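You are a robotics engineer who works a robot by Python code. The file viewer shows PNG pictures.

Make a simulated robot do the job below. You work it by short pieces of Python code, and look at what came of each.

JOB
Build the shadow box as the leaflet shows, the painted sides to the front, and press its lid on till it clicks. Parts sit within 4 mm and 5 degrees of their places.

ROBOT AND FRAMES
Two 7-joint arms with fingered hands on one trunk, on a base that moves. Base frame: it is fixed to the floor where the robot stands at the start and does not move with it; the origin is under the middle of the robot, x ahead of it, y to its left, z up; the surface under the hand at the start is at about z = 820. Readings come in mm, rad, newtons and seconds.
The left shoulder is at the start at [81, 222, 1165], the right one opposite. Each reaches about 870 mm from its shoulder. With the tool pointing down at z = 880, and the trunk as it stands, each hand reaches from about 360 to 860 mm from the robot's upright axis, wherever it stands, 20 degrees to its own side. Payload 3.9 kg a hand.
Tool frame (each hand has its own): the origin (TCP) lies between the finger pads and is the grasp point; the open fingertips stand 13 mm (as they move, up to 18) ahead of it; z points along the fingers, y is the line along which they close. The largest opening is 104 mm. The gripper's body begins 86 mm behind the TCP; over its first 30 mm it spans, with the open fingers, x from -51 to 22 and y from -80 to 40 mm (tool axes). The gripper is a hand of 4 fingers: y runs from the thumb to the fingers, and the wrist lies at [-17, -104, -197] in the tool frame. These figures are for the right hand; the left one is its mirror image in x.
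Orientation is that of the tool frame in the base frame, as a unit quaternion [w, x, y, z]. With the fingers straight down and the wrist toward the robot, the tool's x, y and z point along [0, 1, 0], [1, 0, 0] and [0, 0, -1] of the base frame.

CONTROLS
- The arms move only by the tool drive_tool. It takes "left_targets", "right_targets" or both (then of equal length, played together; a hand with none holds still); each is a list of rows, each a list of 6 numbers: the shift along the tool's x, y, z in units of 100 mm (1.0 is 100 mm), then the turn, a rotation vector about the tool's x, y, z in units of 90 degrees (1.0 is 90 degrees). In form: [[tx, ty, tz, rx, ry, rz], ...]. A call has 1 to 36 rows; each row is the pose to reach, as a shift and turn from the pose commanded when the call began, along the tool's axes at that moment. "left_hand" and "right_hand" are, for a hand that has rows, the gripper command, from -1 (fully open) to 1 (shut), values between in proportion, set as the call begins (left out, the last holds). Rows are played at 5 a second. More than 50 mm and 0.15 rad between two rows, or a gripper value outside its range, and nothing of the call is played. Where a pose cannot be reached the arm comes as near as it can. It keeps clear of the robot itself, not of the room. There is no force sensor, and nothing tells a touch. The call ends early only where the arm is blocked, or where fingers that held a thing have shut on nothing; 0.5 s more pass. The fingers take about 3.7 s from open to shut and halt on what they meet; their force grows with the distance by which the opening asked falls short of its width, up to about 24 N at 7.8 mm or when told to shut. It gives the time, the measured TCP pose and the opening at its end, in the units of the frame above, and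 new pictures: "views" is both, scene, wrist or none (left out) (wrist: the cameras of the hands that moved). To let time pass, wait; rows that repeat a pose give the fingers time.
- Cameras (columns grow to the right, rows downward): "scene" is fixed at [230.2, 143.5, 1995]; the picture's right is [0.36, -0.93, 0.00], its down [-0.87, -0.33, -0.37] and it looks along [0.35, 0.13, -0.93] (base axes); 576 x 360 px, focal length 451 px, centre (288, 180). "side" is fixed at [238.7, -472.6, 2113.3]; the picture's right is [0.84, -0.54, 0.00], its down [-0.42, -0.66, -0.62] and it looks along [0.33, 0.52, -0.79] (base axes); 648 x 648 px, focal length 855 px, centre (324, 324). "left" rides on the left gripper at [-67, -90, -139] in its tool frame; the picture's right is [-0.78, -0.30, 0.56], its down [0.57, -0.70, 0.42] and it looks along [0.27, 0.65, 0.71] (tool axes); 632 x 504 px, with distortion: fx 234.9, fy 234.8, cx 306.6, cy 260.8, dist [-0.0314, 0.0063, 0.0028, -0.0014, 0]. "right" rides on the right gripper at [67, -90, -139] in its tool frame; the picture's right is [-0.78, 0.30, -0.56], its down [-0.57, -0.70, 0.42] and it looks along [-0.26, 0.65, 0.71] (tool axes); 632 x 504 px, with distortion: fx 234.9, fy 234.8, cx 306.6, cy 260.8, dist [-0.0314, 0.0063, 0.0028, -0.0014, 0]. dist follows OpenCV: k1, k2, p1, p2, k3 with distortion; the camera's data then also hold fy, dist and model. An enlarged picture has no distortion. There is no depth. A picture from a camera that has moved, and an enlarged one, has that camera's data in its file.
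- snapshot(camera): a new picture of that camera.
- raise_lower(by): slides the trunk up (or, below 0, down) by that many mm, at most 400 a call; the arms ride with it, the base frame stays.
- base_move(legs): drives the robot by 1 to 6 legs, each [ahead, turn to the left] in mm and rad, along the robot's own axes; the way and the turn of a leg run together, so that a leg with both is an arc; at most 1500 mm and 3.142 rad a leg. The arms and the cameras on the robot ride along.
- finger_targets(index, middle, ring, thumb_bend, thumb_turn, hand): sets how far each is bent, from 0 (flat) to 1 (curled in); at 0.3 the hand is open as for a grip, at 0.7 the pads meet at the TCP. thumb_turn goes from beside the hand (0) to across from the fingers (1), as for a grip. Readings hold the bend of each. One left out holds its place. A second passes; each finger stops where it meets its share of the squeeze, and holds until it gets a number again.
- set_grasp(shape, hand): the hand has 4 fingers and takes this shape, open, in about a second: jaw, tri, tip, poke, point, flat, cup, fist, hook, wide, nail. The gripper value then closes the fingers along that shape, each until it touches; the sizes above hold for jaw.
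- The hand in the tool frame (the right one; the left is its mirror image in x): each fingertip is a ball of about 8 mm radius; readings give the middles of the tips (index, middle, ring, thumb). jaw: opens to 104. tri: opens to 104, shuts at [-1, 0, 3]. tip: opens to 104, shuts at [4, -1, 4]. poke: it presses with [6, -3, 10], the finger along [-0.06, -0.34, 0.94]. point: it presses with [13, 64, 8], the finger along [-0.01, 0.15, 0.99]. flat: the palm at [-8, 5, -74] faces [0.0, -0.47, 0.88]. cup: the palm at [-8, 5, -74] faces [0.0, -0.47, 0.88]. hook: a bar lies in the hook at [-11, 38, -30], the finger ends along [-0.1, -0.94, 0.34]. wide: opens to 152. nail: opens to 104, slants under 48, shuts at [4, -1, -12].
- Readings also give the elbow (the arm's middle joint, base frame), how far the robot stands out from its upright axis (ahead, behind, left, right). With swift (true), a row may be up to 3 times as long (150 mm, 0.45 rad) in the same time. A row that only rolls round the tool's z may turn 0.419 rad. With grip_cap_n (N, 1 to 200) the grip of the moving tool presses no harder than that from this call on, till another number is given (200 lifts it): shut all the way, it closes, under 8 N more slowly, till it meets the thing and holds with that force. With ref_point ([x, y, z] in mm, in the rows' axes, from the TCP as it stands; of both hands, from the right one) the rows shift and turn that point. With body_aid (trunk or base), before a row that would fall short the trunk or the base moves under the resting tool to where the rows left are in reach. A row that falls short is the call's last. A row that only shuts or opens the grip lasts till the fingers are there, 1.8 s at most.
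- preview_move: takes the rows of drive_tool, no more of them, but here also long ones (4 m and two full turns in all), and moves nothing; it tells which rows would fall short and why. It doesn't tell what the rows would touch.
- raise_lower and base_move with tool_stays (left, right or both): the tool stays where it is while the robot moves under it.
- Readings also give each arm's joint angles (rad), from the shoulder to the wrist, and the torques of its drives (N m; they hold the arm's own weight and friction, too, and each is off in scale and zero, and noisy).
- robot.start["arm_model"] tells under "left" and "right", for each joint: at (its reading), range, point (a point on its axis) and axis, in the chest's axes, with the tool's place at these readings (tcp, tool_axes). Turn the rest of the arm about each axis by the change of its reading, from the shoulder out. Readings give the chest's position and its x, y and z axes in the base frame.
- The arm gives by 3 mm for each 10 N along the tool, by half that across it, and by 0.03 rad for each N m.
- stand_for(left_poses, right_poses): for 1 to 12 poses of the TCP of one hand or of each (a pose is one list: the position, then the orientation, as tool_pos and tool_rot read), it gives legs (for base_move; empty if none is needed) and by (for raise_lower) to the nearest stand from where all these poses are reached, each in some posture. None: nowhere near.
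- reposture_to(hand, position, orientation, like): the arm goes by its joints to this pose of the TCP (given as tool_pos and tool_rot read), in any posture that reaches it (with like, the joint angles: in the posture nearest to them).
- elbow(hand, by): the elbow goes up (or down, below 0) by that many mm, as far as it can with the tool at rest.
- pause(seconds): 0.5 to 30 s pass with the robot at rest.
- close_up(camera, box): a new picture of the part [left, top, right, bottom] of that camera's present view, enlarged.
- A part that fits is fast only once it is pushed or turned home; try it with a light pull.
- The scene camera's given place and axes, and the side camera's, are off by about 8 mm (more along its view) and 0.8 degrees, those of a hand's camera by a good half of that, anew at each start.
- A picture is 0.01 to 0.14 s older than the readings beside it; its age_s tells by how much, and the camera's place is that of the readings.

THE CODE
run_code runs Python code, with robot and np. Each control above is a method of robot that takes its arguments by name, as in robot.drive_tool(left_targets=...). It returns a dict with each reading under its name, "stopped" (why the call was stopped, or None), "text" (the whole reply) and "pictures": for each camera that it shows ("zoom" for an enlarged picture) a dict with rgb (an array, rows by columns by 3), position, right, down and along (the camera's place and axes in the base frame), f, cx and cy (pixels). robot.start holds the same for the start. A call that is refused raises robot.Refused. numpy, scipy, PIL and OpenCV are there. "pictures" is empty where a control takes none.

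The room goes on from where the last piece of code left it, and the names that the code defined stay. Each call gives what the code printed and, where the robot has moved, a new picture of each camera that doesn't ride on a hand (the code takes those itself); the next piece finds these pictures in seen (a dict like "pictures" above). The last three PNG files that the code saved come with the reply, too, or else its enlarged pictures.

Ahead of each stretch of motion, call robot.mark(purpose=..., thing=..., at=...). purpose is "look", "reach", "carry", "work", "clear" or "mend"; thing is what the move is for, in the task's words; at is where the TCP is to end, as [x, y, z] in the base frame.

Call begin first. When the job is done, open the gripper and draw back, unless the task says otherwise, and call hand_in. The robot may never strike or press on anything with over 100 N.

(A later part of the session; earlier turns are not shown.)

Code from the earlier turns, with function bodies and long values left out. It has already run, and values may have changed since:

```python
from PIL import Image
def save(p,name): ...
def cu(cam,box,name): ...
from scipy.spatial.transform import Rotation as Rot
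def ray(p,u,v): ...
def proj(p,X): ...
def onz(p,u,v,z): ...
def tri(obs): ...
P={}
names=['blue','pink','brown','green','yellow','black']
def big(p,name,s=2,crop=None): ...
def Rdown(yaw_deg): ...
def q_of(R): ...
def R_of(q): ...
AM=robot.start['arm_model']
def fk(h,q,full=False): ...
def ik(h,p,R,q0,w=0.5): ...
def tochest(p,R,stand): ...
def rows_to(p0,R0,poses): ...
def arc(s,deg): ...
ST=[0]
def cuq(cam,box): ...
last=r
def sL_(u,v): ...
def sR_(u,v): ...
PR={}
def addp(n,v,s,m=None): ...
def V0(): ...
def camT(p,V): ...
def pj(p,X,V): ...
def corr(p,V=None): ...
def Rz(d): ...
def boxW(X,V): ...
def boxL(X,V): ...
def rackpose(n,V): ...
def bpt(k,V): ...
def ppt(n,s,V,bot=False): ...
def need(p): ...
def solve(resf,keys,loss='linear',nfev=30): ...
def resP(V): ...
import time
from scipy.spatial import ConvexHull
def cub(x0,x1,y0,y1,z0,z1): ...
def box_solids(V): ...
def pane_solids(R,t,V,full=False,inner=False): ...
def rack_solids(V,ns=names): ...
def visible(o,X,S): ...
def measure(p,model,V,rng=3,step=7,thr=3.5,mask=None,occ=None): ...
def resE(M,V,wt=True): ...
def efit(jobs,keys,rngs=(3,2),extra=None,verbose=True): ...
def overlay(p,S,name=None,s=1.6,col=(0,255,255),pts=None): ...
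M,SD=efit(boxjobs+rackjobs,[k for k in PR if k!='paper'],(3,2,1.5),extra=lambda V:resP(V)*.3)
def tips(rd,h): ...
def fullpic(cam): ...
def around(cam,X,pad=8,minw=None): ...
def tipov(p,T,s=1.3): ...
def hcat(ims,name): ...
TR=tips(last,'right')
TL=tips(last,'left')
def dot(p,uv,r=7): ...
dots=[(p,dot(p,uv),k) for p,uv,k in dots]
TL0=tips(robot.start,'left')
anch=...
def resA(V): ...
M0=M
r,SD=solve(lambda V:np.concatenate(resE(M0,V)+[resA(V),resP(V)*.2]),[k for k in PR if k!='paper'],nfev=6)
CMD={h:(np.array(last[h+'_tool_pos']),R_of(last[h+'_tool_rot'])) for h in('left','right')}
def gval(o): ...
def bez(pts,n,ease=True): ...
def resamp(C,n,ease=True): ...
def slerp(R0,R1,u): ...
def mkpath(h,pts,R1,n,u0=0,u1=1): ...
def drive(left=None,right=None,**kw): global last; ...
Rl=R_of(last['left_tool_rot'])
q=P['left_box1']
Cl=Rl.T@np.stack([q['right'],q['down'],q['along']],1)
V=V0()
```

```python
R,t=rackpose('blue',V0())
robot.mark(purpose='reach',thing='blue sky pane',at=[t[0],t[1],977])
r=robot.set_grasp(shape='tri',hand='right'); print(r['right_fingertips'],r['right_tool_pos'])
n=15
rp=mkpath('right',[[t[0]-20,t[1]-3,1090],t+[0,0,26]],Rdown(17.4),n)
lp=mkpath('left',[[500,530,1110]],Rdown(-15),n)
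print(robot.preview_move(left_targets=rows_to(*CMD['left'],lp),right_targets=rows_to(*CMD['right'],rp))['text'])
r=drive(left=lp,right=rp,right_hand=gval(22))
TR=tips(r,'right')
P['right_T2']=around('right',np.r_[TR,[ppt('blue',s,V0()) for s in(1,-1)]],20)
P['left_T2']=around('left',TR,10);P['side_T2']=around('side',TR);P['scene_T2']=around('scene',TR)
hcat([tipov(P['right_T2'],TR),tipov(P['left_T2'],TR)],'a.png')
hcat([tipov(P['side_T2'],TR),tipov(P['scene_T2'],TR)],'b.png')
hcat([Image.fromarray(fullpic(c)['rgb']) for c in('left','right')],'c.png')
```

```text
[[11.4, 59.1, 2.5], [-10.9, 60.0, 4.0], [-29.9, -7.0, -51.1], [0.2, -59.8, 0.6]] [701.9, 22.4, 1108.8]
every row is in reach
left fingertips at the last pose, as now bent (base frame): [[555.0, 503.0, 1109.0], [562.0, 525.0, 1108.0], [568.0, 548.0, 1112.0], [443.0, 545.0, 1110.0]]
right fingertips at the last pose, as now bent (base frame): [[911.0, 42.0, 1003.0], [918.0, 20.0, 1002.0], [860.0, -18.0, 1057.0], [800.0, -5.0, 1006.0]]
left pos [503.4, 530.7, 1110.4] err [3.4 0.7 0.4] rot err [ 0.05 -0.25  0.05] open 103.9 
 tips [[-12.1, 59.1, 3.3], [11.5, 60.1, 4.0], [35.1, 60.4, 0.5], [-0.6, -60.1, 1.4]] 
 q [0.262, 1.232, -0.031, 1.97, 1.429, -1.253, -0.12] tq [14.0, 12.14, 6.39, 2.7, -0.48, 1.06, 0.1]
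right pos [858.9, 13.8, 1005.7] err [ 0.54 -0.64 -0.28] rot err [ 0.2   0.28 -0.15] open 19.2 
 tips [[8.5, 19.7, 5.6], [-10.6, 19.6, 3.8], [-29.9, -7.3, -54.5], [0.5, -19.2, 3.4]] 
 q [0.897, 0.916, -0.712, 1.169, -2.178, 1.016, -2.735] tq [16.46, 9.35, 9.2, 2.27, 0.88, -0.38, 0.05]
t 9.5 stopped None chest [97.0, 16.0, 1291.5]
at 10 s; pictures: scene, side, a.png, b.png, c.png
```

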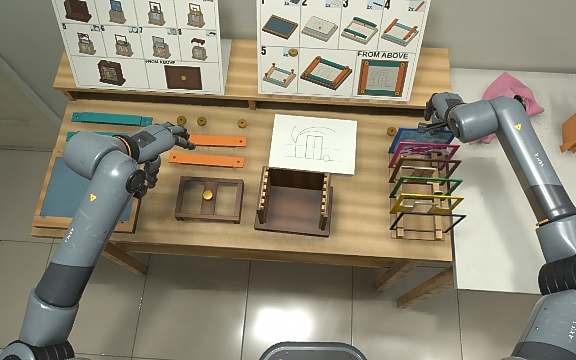

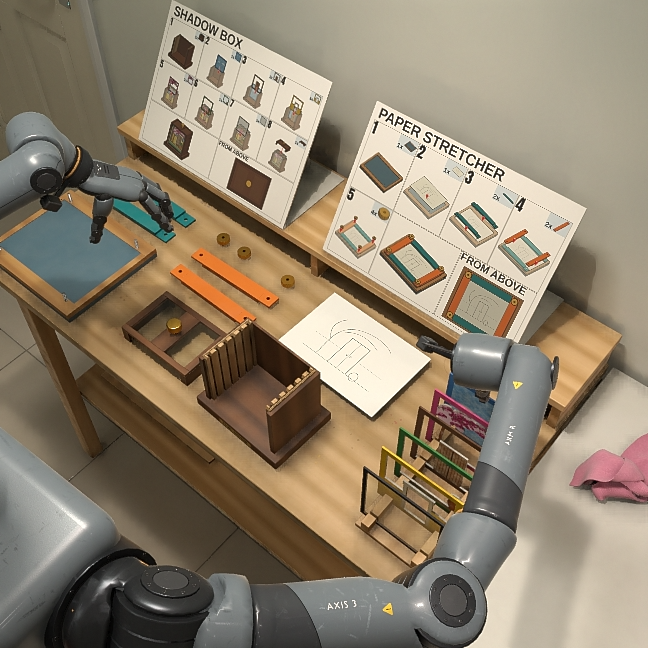

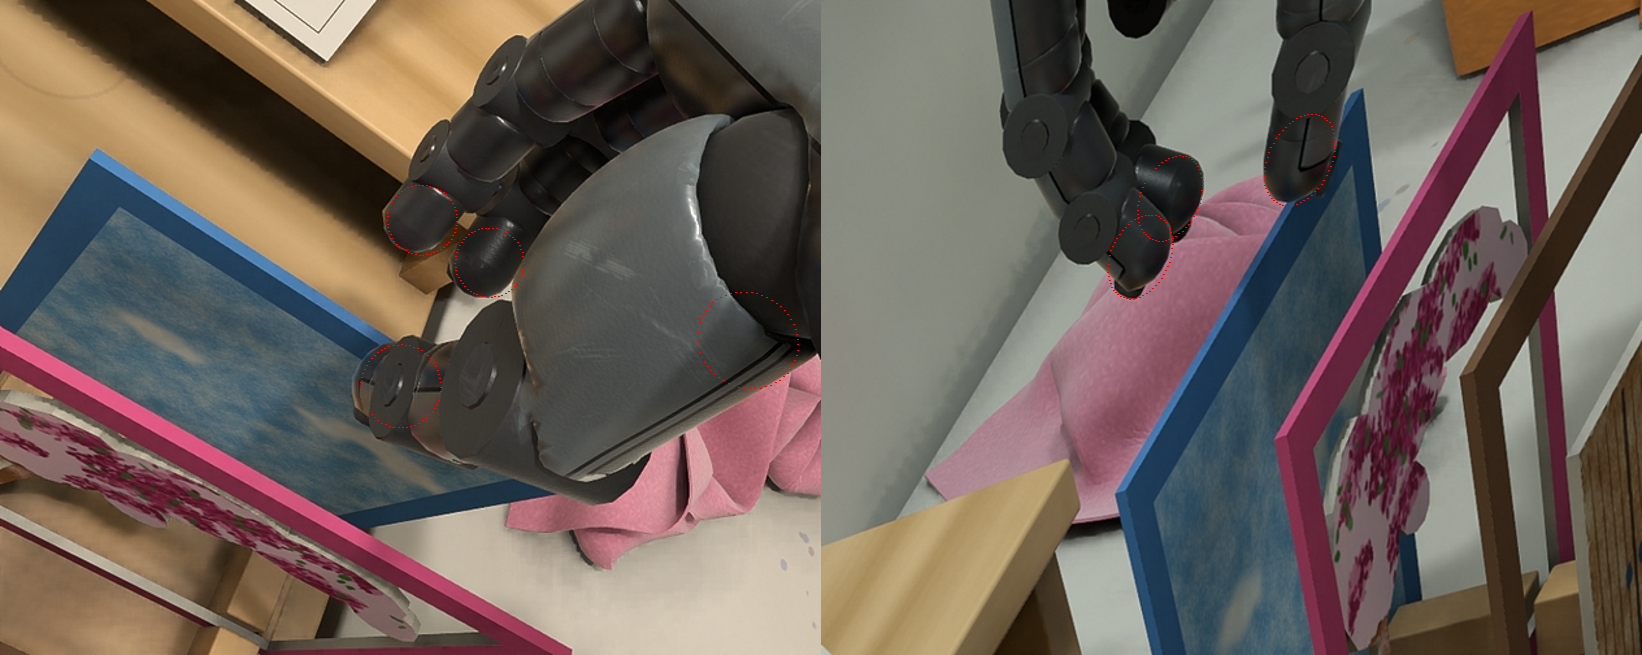

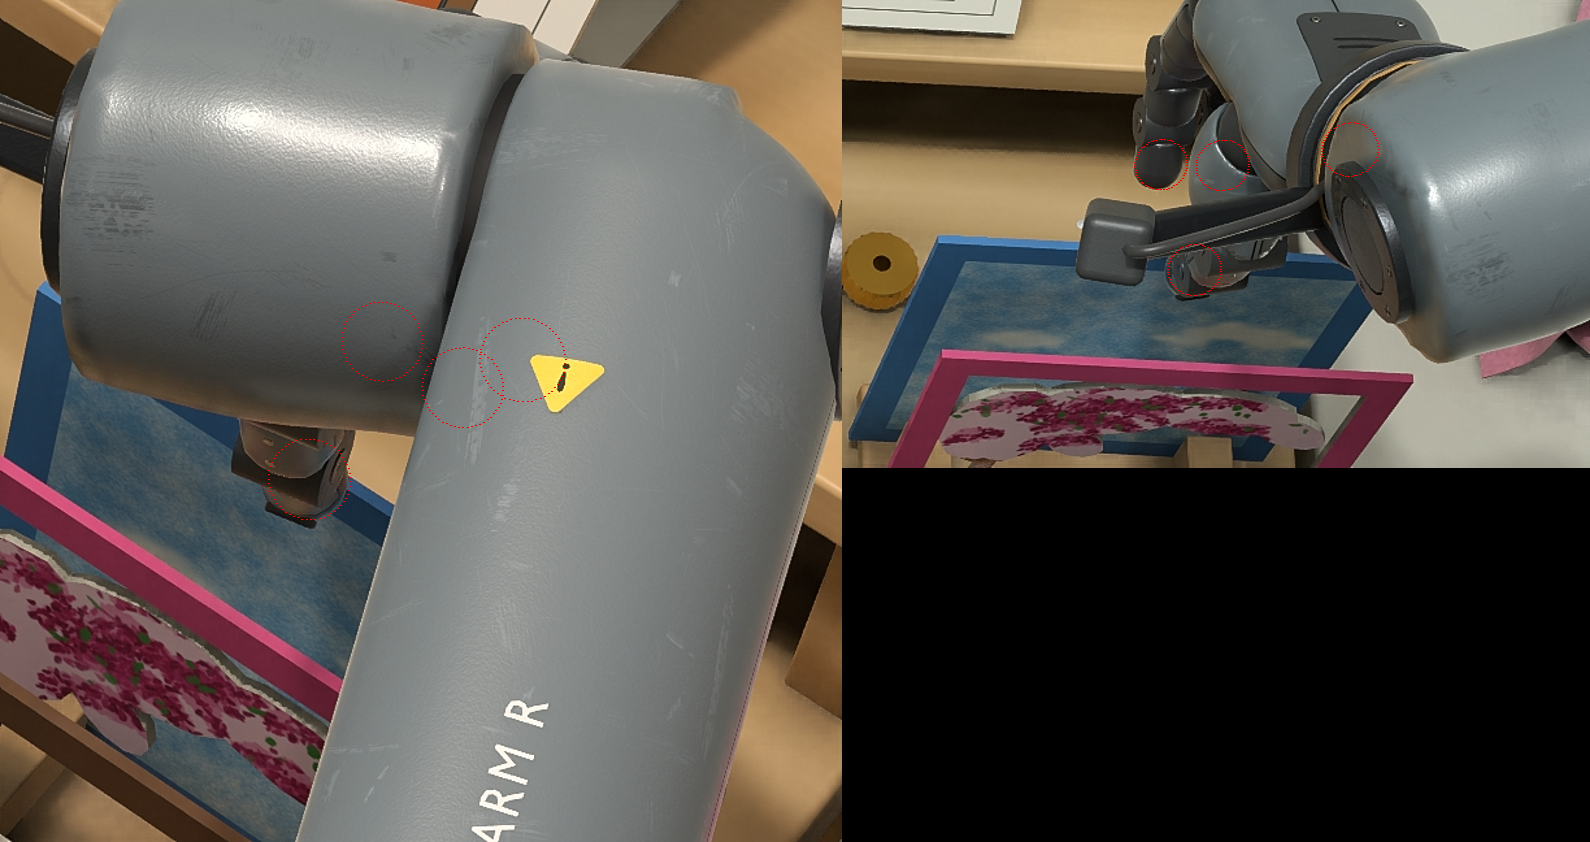

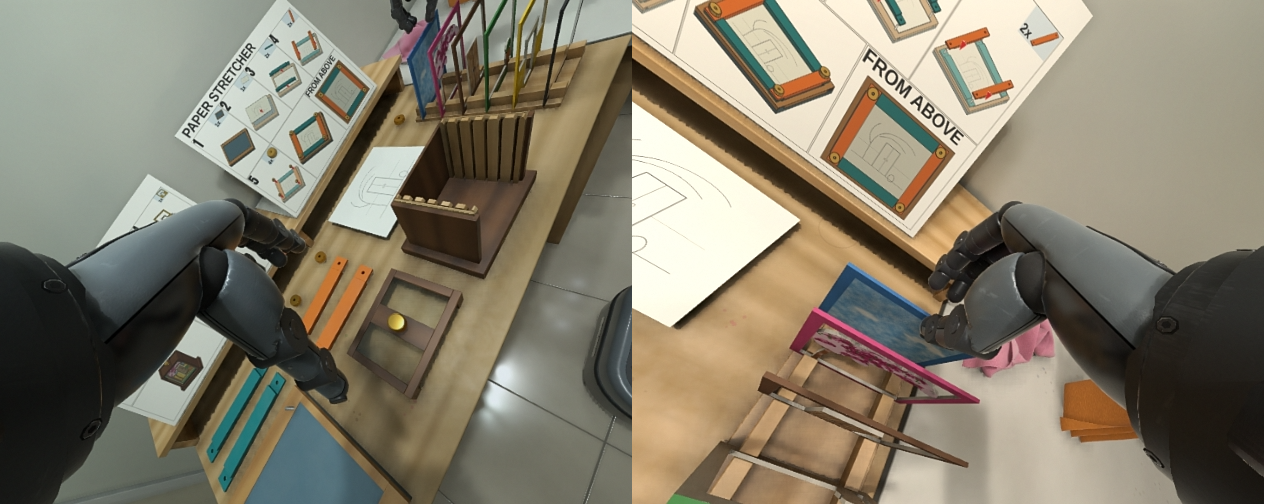

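```python
V=V0()
boxpts=np.array([bpt(k,V) for k in['wBL','wBR','wFL','wFR','bFL','bFR','bBL']])
P['left_box2']=around('left',boxpts,6)
P['left_rack2']=around('left',[ppt(n,1,V,b) for n in('blue','black') for b in(0,1)],15)
P['right_rack2']=around('right',[ppt(n,s,V,b) for n in('blue','brown') for b in(0,1) for s in(1,-1)],10)
P['left_lid2']=cuq('left',[325,260,495,405]);need(P['left_lid2'])
P['scene_lid2']=cuq('scene',[162,169,258,229])
P['side_rack2']=around('side',[ppt(n,s,V,b) for n in('black','green') for b in(0,1) for s in(1,-1)],6)
jobs2=[(P['left_box2'],box_solids),(P['left_rack2'],rack_solids),(P['left_T2'],rack_solids),(P['right_rack2'],rack_solids),(P['side_rack2'],rack_solids)]
M2,sd=efit(jobs2,['n_left2','n_right2'],(5,3,1.5))
print(PR['n_left2'][0],PR['n_right2'][0])
anch+=[(P['scene_T2'],TR[0],((1159-842)/1.3,163/1.3)),(P['left_T2'],TR[3],((1297-821)/1.3,160/1.3)),(P['left_T2'],TR[0],((1141-821)/1.3,250/1.3)),(P['right_T2'],TR[0],(418/1.3,217/1.3)),(P['right_T2'],TR[1],(486/1.3,262/1.3))]
r,SD=solve(lambda V:np.concatenate(resE(M0+M2,V)+[resA(V),resP(V)*.2]),[k for k in PR if k!='paper'],nfev=6)
for k in SD: print(k,PR[k][0],SD[k])
print(resA(V0()))
overlay(P['right_rack2'],rack_solids(V0()),'a.png');overlay(P['left_box2'],box_solids(V0()),'b.png');
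```

```text
[('left', 600, 0.19), ('left', 850, 0.14), ('left', 421, 0.19), ('right', 522, 0.26), ('side', 515, 0.12)]
[ 0.24  0.11  0.26  0.01 -0.07  0.06] [ 0.48 -0.34 -1.28 -0.04 -0.01 -0.03]
d_scene [-3.79  5.68  0.21 -0.03 -0.43  0.07] [0.94 0.82 0.72 0.04 0.05 0.04]
d_side [ 2.64 -0.78 -7.4  -0.11 -0.15 -0.02] [0.74 0.6  0.92 0.02 0.03 0.03]
d_left [ 1.59  2.08 -2.28 -0.09  0.03 -0.07] [0.41 0.38 0.47 0.05 0.05 0.05]
d_right [-1.18 -0.18 -5.17 -0.34 -0.1  -0.2 ] [0.42 0.37 0.41 0.06 0.06 0.06]
box [586.57 275.4  965.61  14.67] [0.26 0.23 0.34 0.04]
bd [ 57.63  85.58   9.8  121.31  68.73  98.7   21.87  17.96   9.14   6.07  69.59   3.84   4.16] [0.05 0.07 0.04 0.14 0.07 0.09 1.97 0.02 0.07 0.06 0.05 0.03 0.07]
pd [149.46 149.03   3.12] [0.13 0.24 0.02]
ptop [979.75] [0.32]
p_blue [858.49  14.19  17.37   0.05] [0.32 0.29 0.06 0.08]
p_pink [818.82   1.77  17.39   1.28] [0.3  0.28 0.05 0.06]
p_brown [778.33 -10.87  17.38   2.24] [0.29 0.28 0.05 0.05]
p_green [729.96 -26.02  17.38  -0.01] [0.27 0.29 0.05 0.05]
p_yellow [687.15 -39.42  17.39  -0.03] [0.26 0.29 0.05 0.05]
p_black [644.27 -52.73  17.36   0.01] [0.26 0.31 0.05 0.04]
n_left0 [0.33 0.24 0.05 0.04 0.08 0.05] [0.32 0.33 0.32 0.04 0.04 0.04]
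n_right0 [ 0.36 -1.32 -0.64  0.05 -0.02  0.03] [0.61 0.45 0.48 0.07 0.09 0.06]
n_left1 [-0.12 -0.08 -0.17 -0.02  0.01 -0.05] [0.29 0.3  0.29 0.04 0.04 0.04]
n_right1 [-0.31  0.24  0.55  0.    0.    0.  ] [0.31 0.3  0.3  0.05 0.05 0.05]
bd2 [1.08] [0.09]
lamp [-8.57 -6.57 -1.54] [0.37 0.47 0.96]
n_right2 [ 0.25 -0.15 -0.57 -0.02 -0.   -0.02] [0.31 0.3  0.3  0.05 0.05 0.05]
n_left2 [ 0.08  0.07  0.13 -0.   -0.03  0.03] [0.29 0.3  0.3  0.04 0.04 0.04]
[ 0.19  0.81 -2.43 -0.82 -0.33 -0.83  2.03 -1.7   0.51 -0.49 -0.28 -1.09 -0.31  0.52  1.19 -0.45 -0.48 -0.48 -0.29 -1.21  0.29 -1.65 -1.22 -1.47  0.16  0.34
  0.8  -1.93 -1.05  1.87  0.19  0.59 -0.09 -0.16  0.51  2.52 -3.55  2.81  0.35  0.61  1.16  1.3   0.63 -0.61 -1.45]
at 10 s; pictures: a.png, b.png
```

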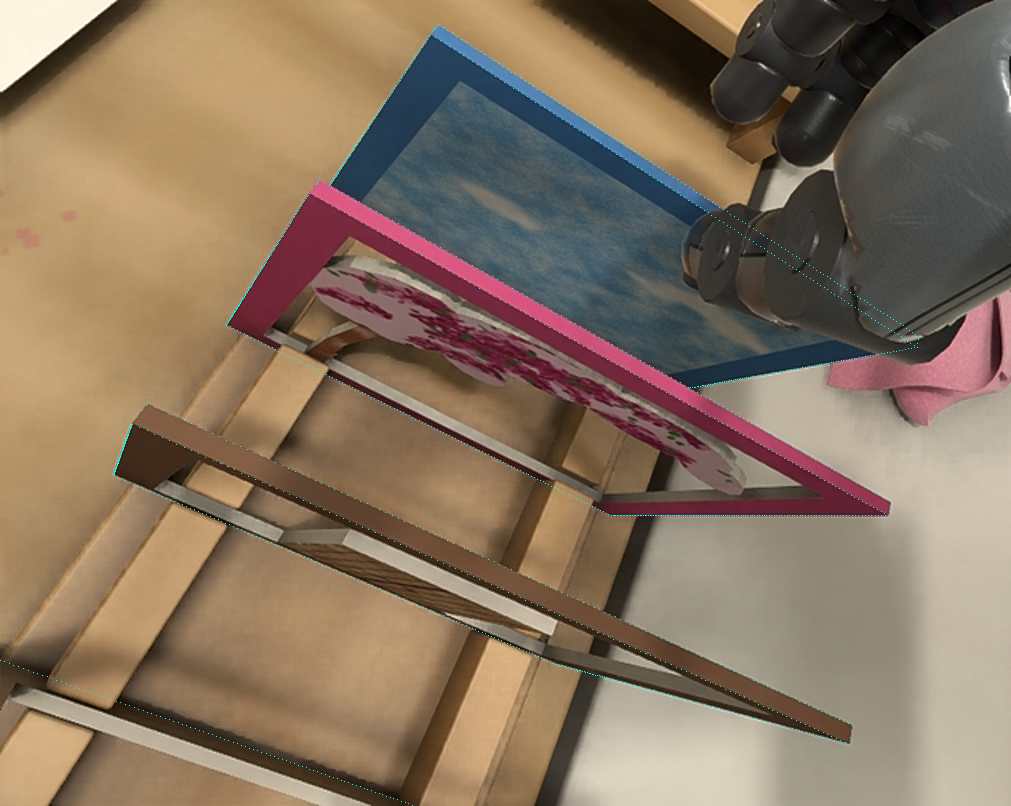

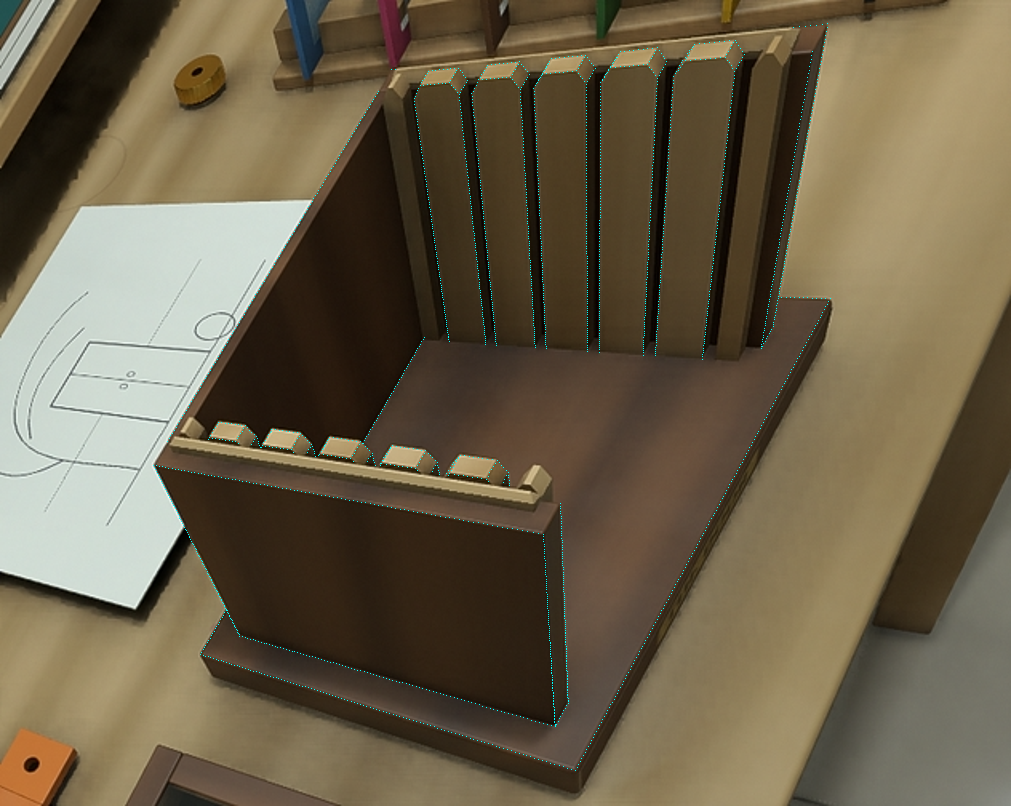

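```python
R,t=rackpose('blue',V0())
r=drive(right=mkpath('right',[t+[0,0.3,-2.5]],Rdown(17.4),5))
r=drive(right=[CMD['right']],right_hand=1)
def hp_pose(V):
    q=V['hp']; return Rot.from_euler('ZYX',q[3:],degrees=True).as_matrix(),q[:3]
def set_hp(R,t):
    PR.pop('hp',None); addp('hp',np.r_[t,Rot.from_matrix(R).as_euler('ZYX',degrees=True)],[8,8,8,6,6,6])
def hp_solids(V): return pane_solids(*hp_pose(V),V,full=True)
def hp_corners(V=None):
    V=V or V0(); R,t=hp_pose(V); w,h,_=V['pd']; return np.array([[0,w/2,0],[0,-w/2,0],[0,w/2,-h],[0,-w/2,-h]])@R.T+t
set_hp(R,t)
pr=around('right',hp_corners(),15); pl=around('left',np.r_[hp_corners(),tips(r,'right')[:2]],10); ps=around('scene',hp_corners())
occ=rack_solids(V0(),names[1:])
M,sd=efit([(p,hp_solids,dict(occ=occ)) for p in(pr,pl,ps)],['hp'],(8,4,2)); print(PR['hp'][0],sd)
hcat([overlay(pr,hp_solids(V0()),s=1.3),overlay(pl,hp_solids(V0()),s=1.3)],'a.png')
overlay(around('left',tips(r,'right')[[0,1,3]]),[],'b.png');
```

```text
right pos [859.3, 13.1, 977.8] err [ 0.81 -1.39  0.55] rot err [ 0.2   0.28 -0.15] open 19.2 
 tips [[8.5, 19.7, 5.6], [-10.6, 19.6, 3.8], [-29.9, -7.3, -54.5], [0.5, -19.2, 3.4]] 
 q [0.873, 0.89, -0.731, 1.134, -2.192, 0.96, -2.738] tq [16.5, 8.72, 8.67, 2.08, 0.79, -0.49, 0.01]
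t 11.0 stopped None chest [96.9, 15.8, 1291.5]
right pos [859.4, 13.6, 977.7] err [ 0.91 -0.89  0.45] rot err [ 0.2   0.28 -0.15] open 0.0 
 tips [[7.9, 5.7, 3.8], [-10.8, 5.6, 3.6], [-29.7, -6.7, -59.1], [-1.5, -8.0, 2.0]] 
 q [0.873, 0.89, -0.731, 1.134, -2.194, 0.96, -2.737] tq [15.83, 9.05, 8.54, 2.4, 0.79, -0.46, 0.11]
t 12.5 stopped None chest [97.0, 16.0, 1291.5]
[('right', 142, 0.24), ('left', 122, 0.46), ('scene', 131, 0.75)]
[858.31  13.1  979.43  17.54  -0.12  -0.25] {'hp': array([0.14, 0.11, 0.22, 0.06, 0.1 , 0.1 ])}
at 12 s; pictures: scene, side, a.png, b.png
```

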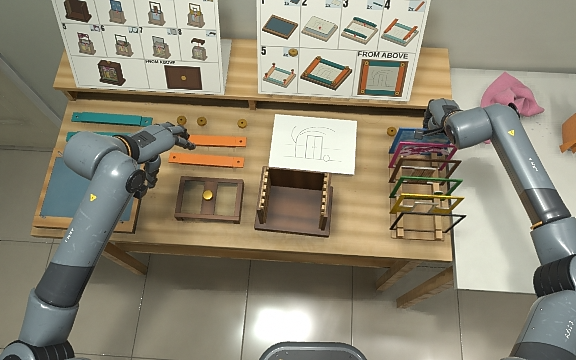

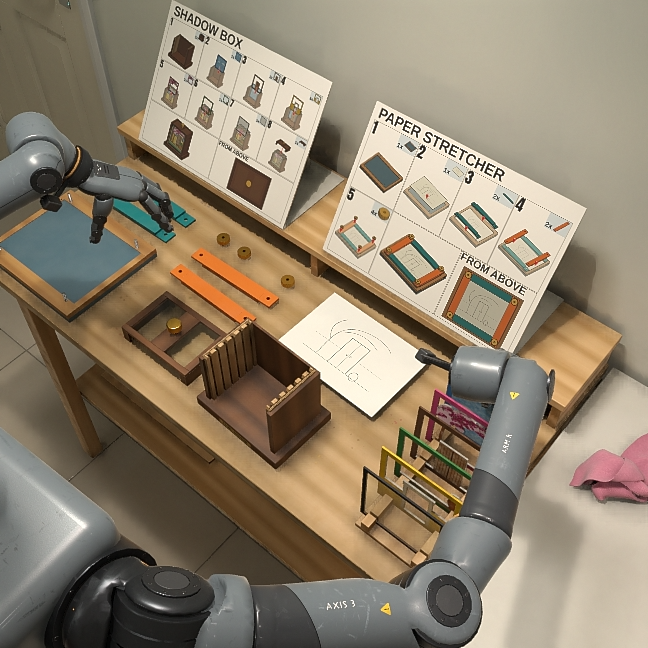

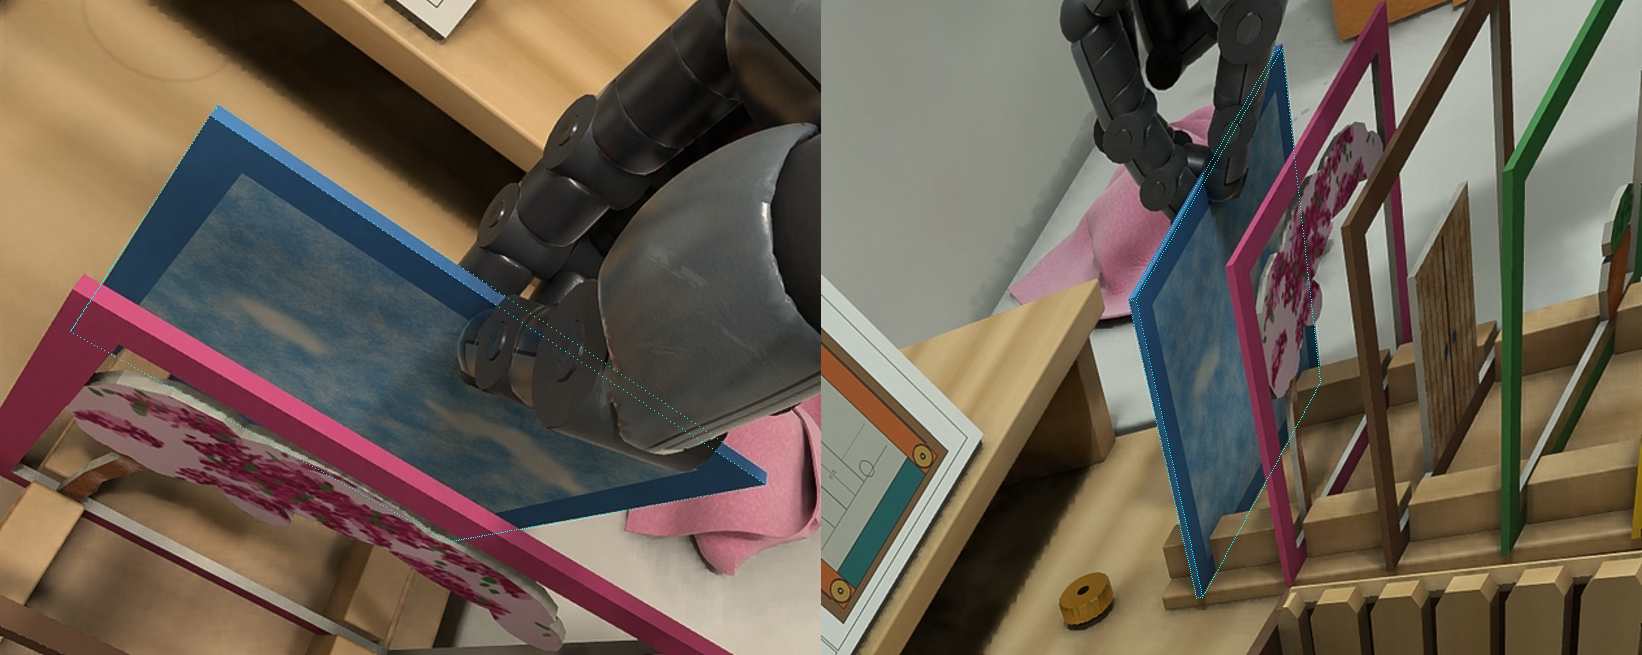

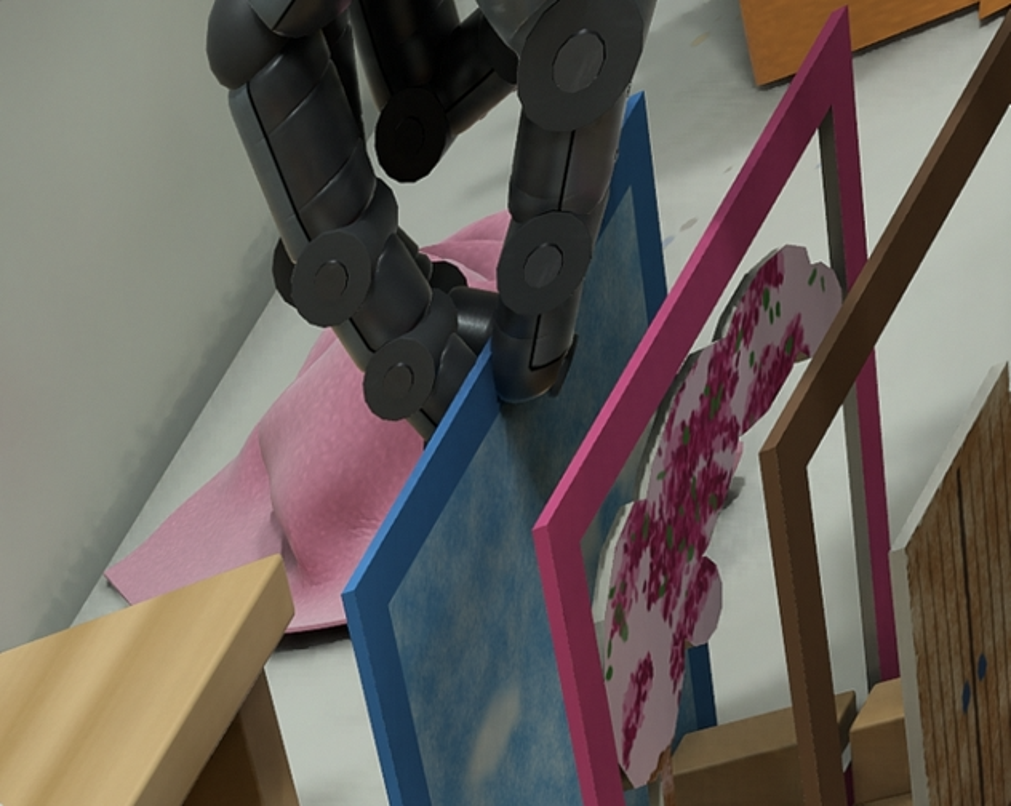

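```python
def slotpos(k,z): 
    V=V0(); p=boxW([(2.5-k)*V['bd'][7],0,0],V); p[2]=z; return p
def toolpose(h='right'): return np.array(last[h+'_tool_pos']),R_of(last[h+'_tool_rot'])
def store_rel():
    global REL
    R,t=hp_pose(V0()); p,Rt=CMD['right']; REL=(Rt.T@R,Rt.T@(t-p))
    print('in hand: top centre',REL[1],'ypr',Rot.from_matrix(Rdown(0)@REL[0]).as_euler('ZYX',degrees=True))
def predict_hp():
    p,Rt=CMD['right']; set_hp(Rt@REL[0],p+Rt@REL[1])
store_rel()
robot.mark(purpose='carry',thing='blue sky pane',at=list(slotpos(0,992)))
r=drive(right=mkpath('right',[CMD['right'][0]+[0,0,70]],Rdown(17.4),7))
predict_hp()
pr=around('right',hp_corners(),15); pl=around('left',hp_corners(),10); ps=around('scene',hp_corners())
hcat([overlay(pr,hp_solids(V0()),s=1.3),overlay(pl,hp_solids(V0()),s=1.3)],'a.png')
M,sd=efit([(p,hp_solids,dict(occ=occ)) for p in(pr,pl,ps)],['hp'],(16,8,4,2)); print(PR['hp'][0],sd); store_rel()
hcat([overlay(pr,hp_solids(V0()),s=1.3),overlay(pl,hp_solids(V0()),s=1.3)],'b.png')
```

```text
in hand: top centre [-1.27 -0.6  -2.19] ypr [ 0.14 -0.12 -0.25]
right pos [858.0, 13.1, 1048.4] err [-0.49 -1.39  1.15] rot err [ 0.2   0.28 -0.15] open 0.0 
 tips [[7.9, 5.7, 3.8], [-10.8, 5.6, 3.6], [-30.0, -4.3, -64.4], [-1.5, -8.0, 2.0]] 
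 q [0.934, 0.949, -0.679, 1.208, -2.155, 1.091, -2.74] tq [16.67, 9.06, 9.34, 1.98, 0.92, -0.43, 0.01]
t 14.2 stopped None chest [97.0, 16.0, 1291.9]
[('right', 150, 0.49), ('left', 72, 0.59), ('scene', 117, 1.09)]
[ 857.77   13.1  1049.93   17.48    0.6    -1.32] {'hp': array([0.17, 0.15, 0.22, 0.08, 0.08, 0.12])}
in hand: top centre [-1.11 -1.11 -2.69] ypr [ 0.08  0.6  -1.32]
at 14 s; pictures: scene, side, a.png, b.png
```

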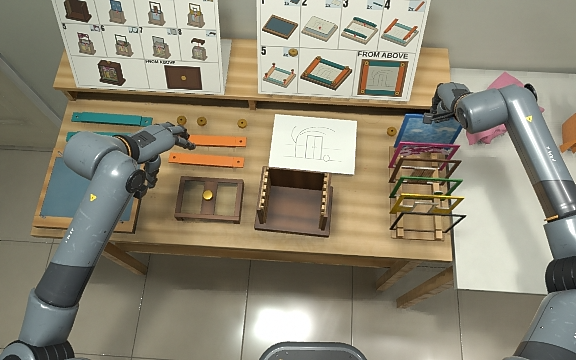

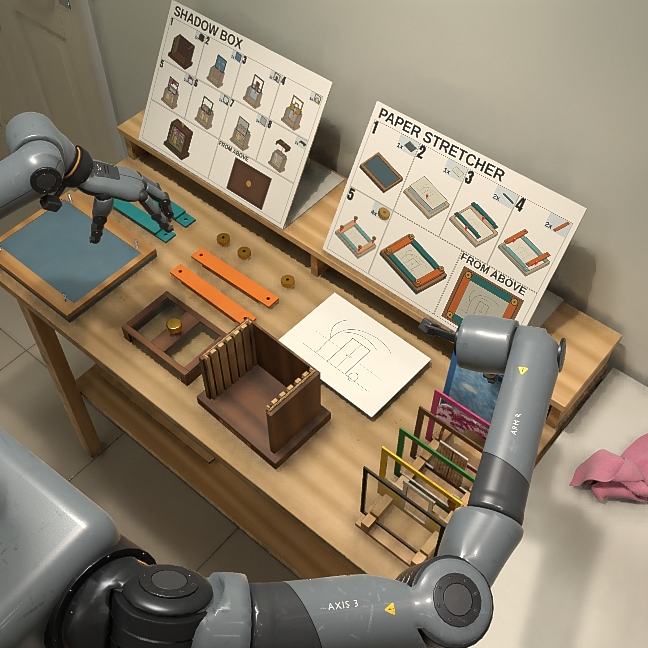

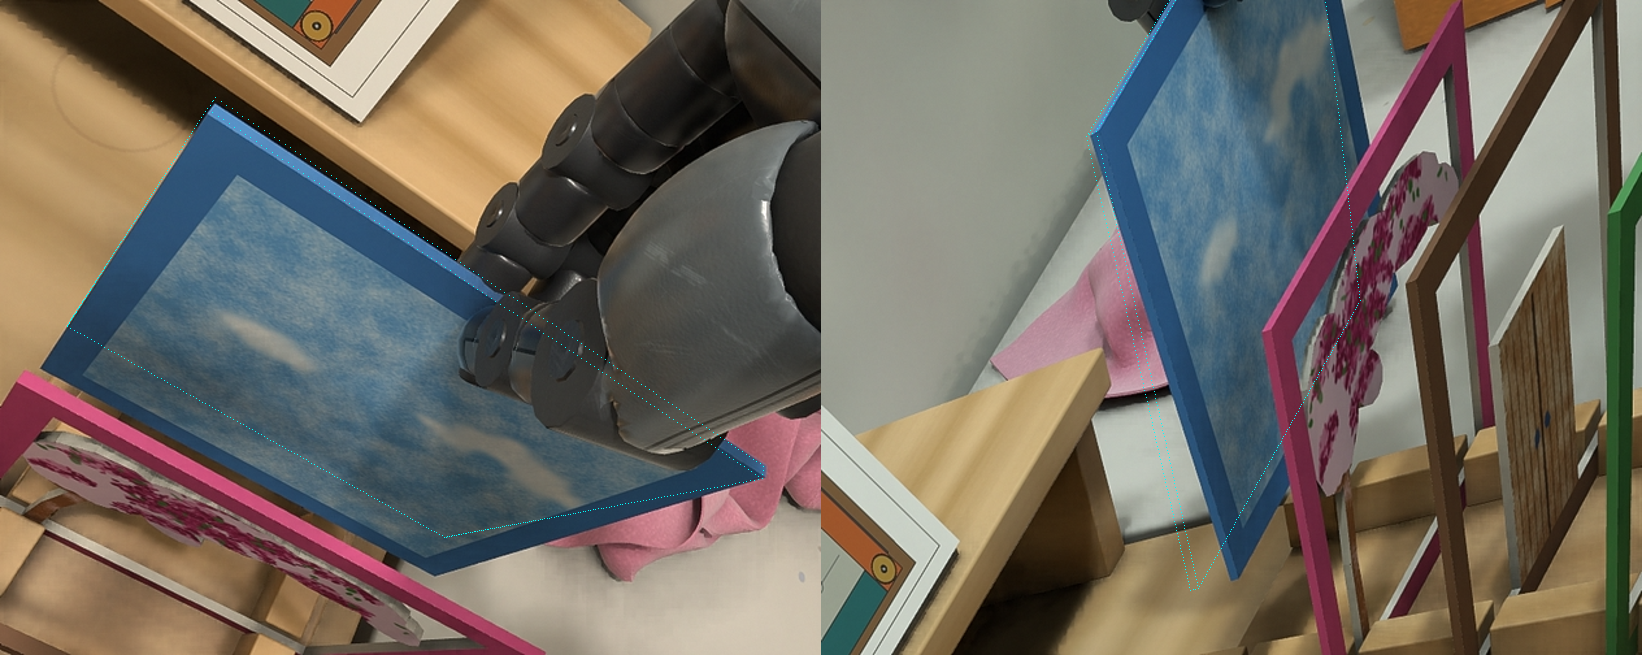

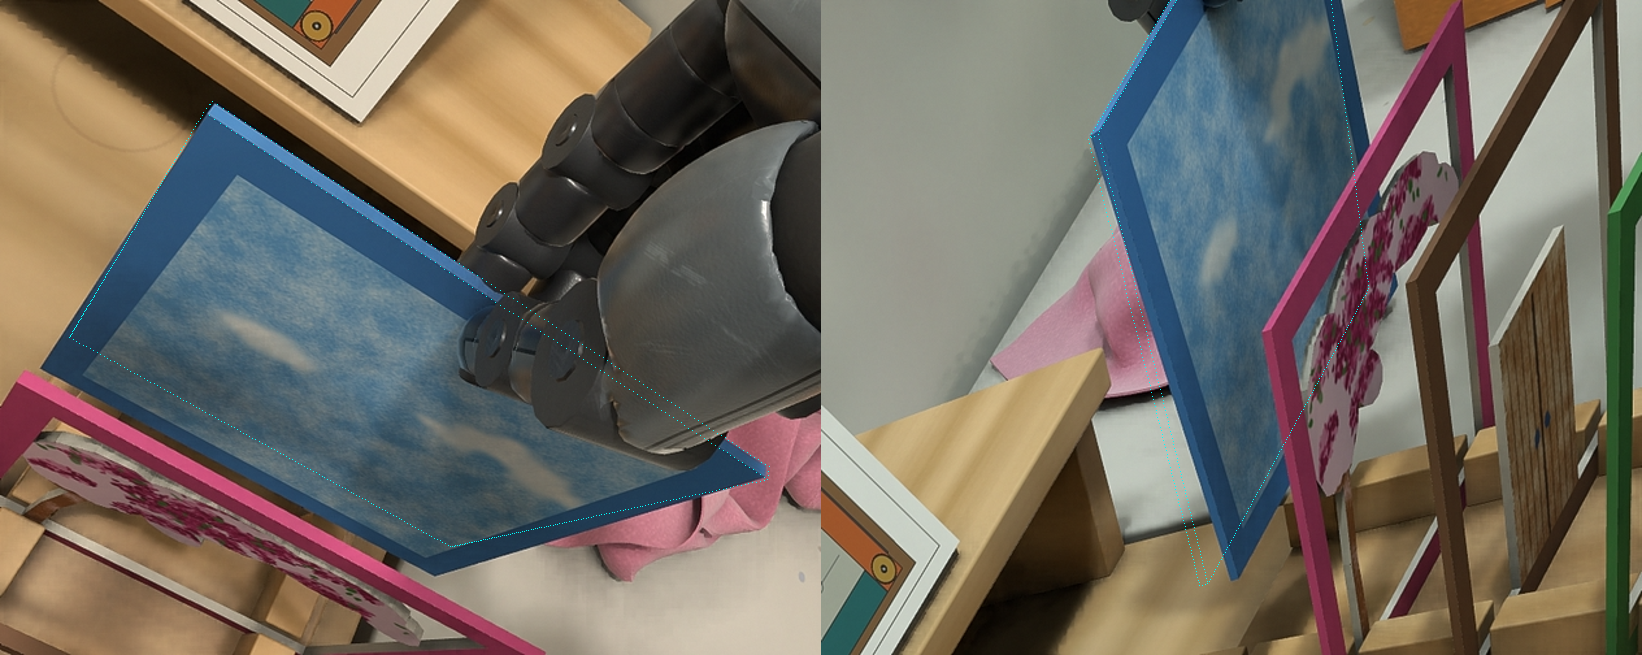

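```python
def score(jobs):
    V=V0(); M=[measure(j[0],j[1],V,2,thr=5,**(j[2] if len(j)>2 else {})) for j in jobs]; M=[m for m in M if m is not None and len(m['I'])]
    return int(sum((np.abs(e)<.7).sum() for e in resE(M,V,False)))
def fit_hp(pics,occ=None,pitches=(0,-3,3,6),keys=[]):
    jobs=[(p,hp_solids,dict(occ=occ)) for p in pics]; x0=PR['hp'][0].copy(); best=[]
    for dp in pitches:
        PR['hp'][0]=x0+[0,0,0,0,dp,0]; efit(jobs,['hp'],(14,7,3,2),verbose=False); best.append((score(jobs),PR['hp'][0].copy()))
    print('scores',[(s,round(x[4],1)) for s,x in best])
    PR['hp'][0]=max(best,key=lambda b:b[0])[1]
    M,sd=efit(jobs,['hp']+keys,(2,1.5)); print('pane',PR['hp'][0],'sd',sd['hp']); return M
t0=time.time()
fit_hp([pr,pl,ps],occ); store_rel(); print(time.time()-t0)
hcat([overlay(pr,hp_solids(V0()),s=1.3),overlay(pl,hp_solids(V0()),s=1.3)],'b.png')
```

```text
scores [(181, np.float64(1.7)), (161, np.float64(-1.2)), (216, np.float64(3.7)), (219, np.float64(6.4))]
[('right', 132, 0.6), ('left', 145, 0.59), ('scene', 130, 0.57)]
pane [ 858.01   13.64 1048.81   18.14    6.21    0.21] sd [0.16 0.16 0.2  0.05 0.08 0.1 ]
in hand: top centre [-0.66 -0.72 -1.56] ypr [0.74 6.21 0.21]
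1.1077008247375488
at 14 s; pictures: b.png
```

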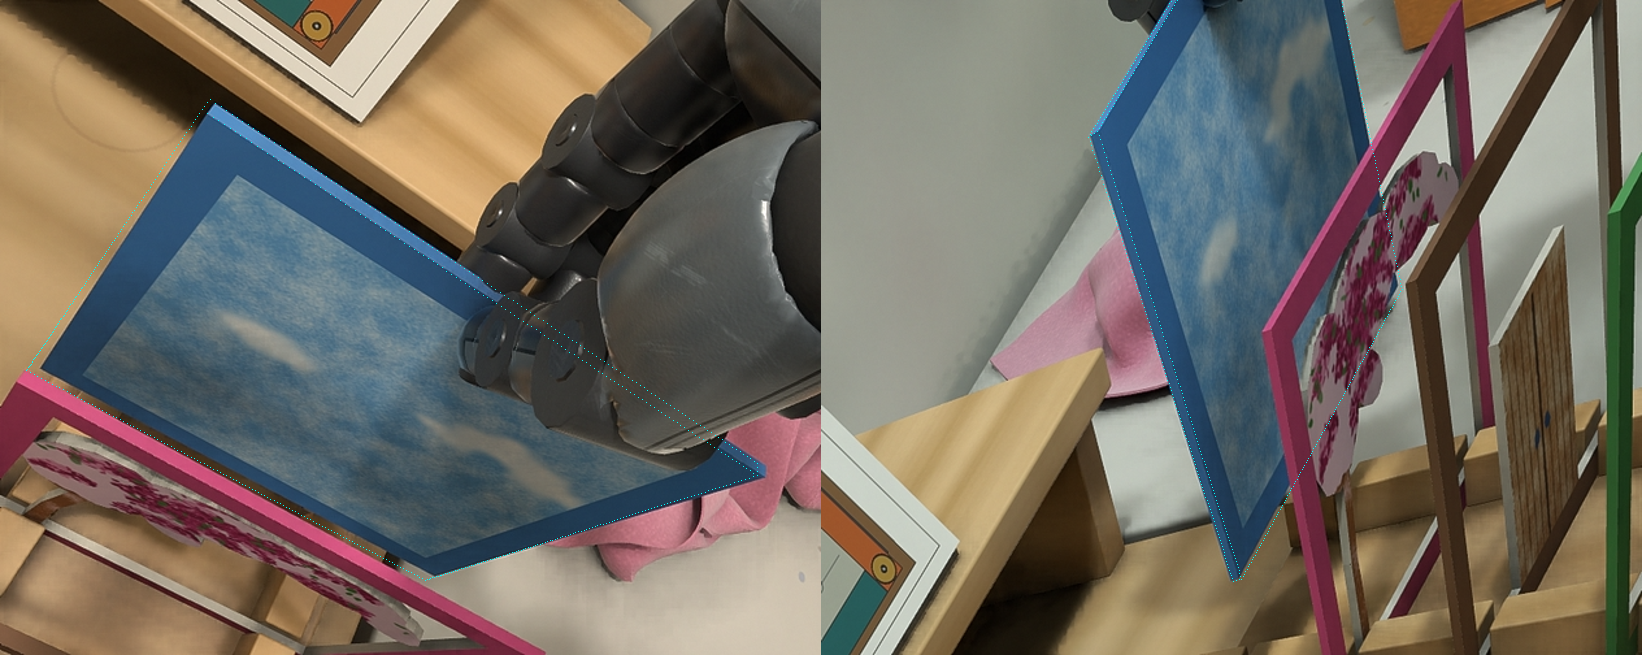

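```python
def fit_hp(pics,occ=None,pitches=(-3,-2,-1,0,1,2,3),rolls=(-1.5,0,1.5),keys=[]):
    jobs=[(p,hp_solids,dict(occ=occ)) for p in pics]; x0=PR['hp'][0].copy(); best=[]
    for dp in pitches:
      for dr in rolls:
        PR['hp'][0]=x0+[0,0,0,0,dp,dr]; efit(jobs,['hp'],(10,6,3,2),verbose=False); best.append((score(jobs),PR['hp'][0].copy()))
    best.sort(key=lambda b:-b[0]); print('scores',[(s,round(float(x[4]),1),round(float(x[5]),1)) for s,x in best[:6]])
    PR['hp'][0]=best[0][1]
    M,sd=efit(jobs,['hp']+keys,(3,2,1.5)); print('pane',PR['hp'][0],'sd',sd['hp']); return M
fit_hp([pr,pl,ps],occ,keys=['n_right%d'%ST[0],'n_left%d'%ST[0]]); store_rel()
print(PR['n_right%d'%ST[0]][0],PR['n_left%d'%ST[0]][0], pl['position'],P['left_box2']['position'])
hcat([overlay(pr,hp_solids(V0()),s=1.3),overlay(pl,hp_solids(V0()),s=1.3)],'b.png')
```

```text
scores [(364, 5.4, -0.4), (361, 5.1, -0.6), (350, 5.2, -0.6), (343, 5.3, -0.4), (259, 6.4, 1.2), (257, 6.1, -0.0)]
[('right', 214, 0.13), ('left', 157, 0.18), ('scene', 133, 0.24)]
pane [ 857.61   13.77 1049.04   18.11    5.37   -0.31] sd [0.24 0.12 0.36 0.05 0.06 0.07]
in hand: top centre [-0.42 -1.06 -1.79] ypr [ 0.71  5.37 -0.31]
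[-1.08 -0.32 -0.29  0.02 -0.1   0.02] [ 0.01  0.09  0.15 -0.03 -0.02  0.02] [ 395.9  488.2 1250.2] [ 395.9  488.2 1250.1]
at 14 s; pictures: b.png
```

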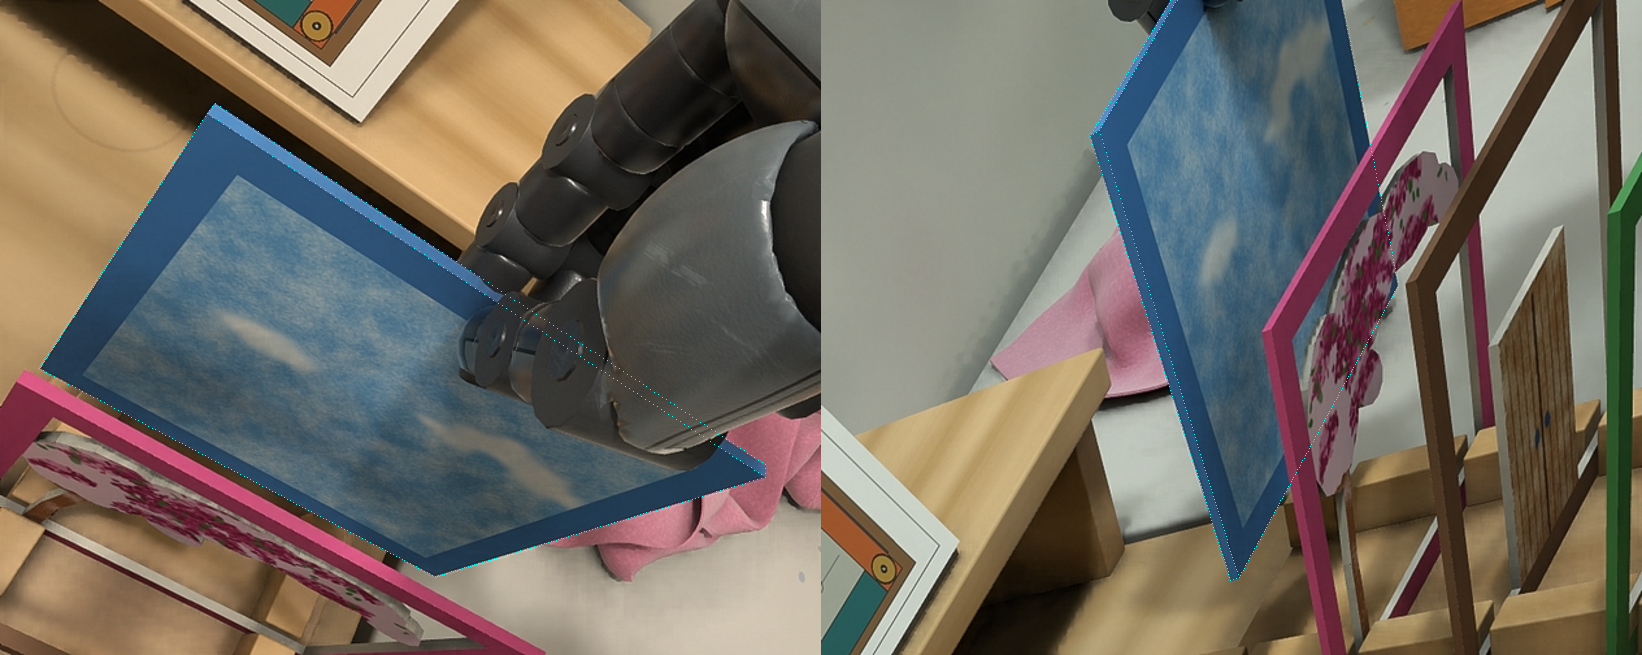

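```python
LST=[2]
def cuq(cam,box):
    p=robot.close_up(camera=cam,box=[int(round(b)) for b in box])['pictures']['zoom']; p['cam']=cam; p['st']=LST[0] if (cam=='left' and LST[0] is not None) else ST[0]; return p
def need(p):
    if p['cam'] in('left','right'): addp('n_%s%d'%(p['cam'],p['st']),np.zeros(6),[.8,.8,.8,.08,.08,.08])
def tool_for(Rp,tp):
    Rt=Rp@REL[0].T; return tp-Rt@REL[1],Rt
def clearance(path,S):
    w,h,_=V0()['pd']; G=np.array([[0,y,z] for y in np.linspace(-w/2,w/2,16) for z in np.linspace(-h,0,16)]); eqs=[ConvexHull(s[0]).equations for s in S]; out=[]
    for p,Rt in path:
        X=(G@REL[0].T+REL[1])@Rt.T+p; out.append(min((X@e[:,:3].T+e[:,3]).max(1).min() for e in eqs))
    return np.array(out)
def steps(h,path):
    X=np.array([CMD[h][0]]+[p for p,_ in path]); return np.linalg.norm(np.diff(X,axis=0),axis=1)
Rbox=Rz(V0()['box'][3])
pt,Rt=tool_for(Rbox,slotpos(0,1133))
p0=CMD['right'][0]
path=mkpath('right',[p0+[-3,10,125],p0+[-25,60,125],pt+[0,0,30],pt],Rt,19,0,.5)
print(np.round(clearance(path,rack_solids(V0(),names[1:])+box_solids(V0()))),np.round(steps('right',path)),np.round([p[2] for p,_ in path]))
print(robot.preview_move(right_targets=rows_to(*CMD['right'],path))['text'])
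```

```text
[26. 27. 27. 28. 26. 22. 20. 28. 32. 33. 39. 45. 36. 33. 29. 25. 20. 15. 12.] [ 3.  9. 14. 19. 24. 28. 31. 33. 35. 35. 35. 33. 31. 28. 24. 19. 14.  9.  3.] [1050. 1059. 1073. 1091. 1113. 1133. 1147. 1155. 1159. 1160. 1160. 1158. 1155. 1152. 1148. 1144. 1139. 1134. 1131.]
every row is in reach
right fingertips at the last pose, as now bent (base frame): [[635.0, 295.0, 1128.0], [640.0, 277.0, 1129.0], [628.0, 254.0, 1195.0], [624.0, 284.0, 1129.0]]
at 14 s; pictures: scene, side
```

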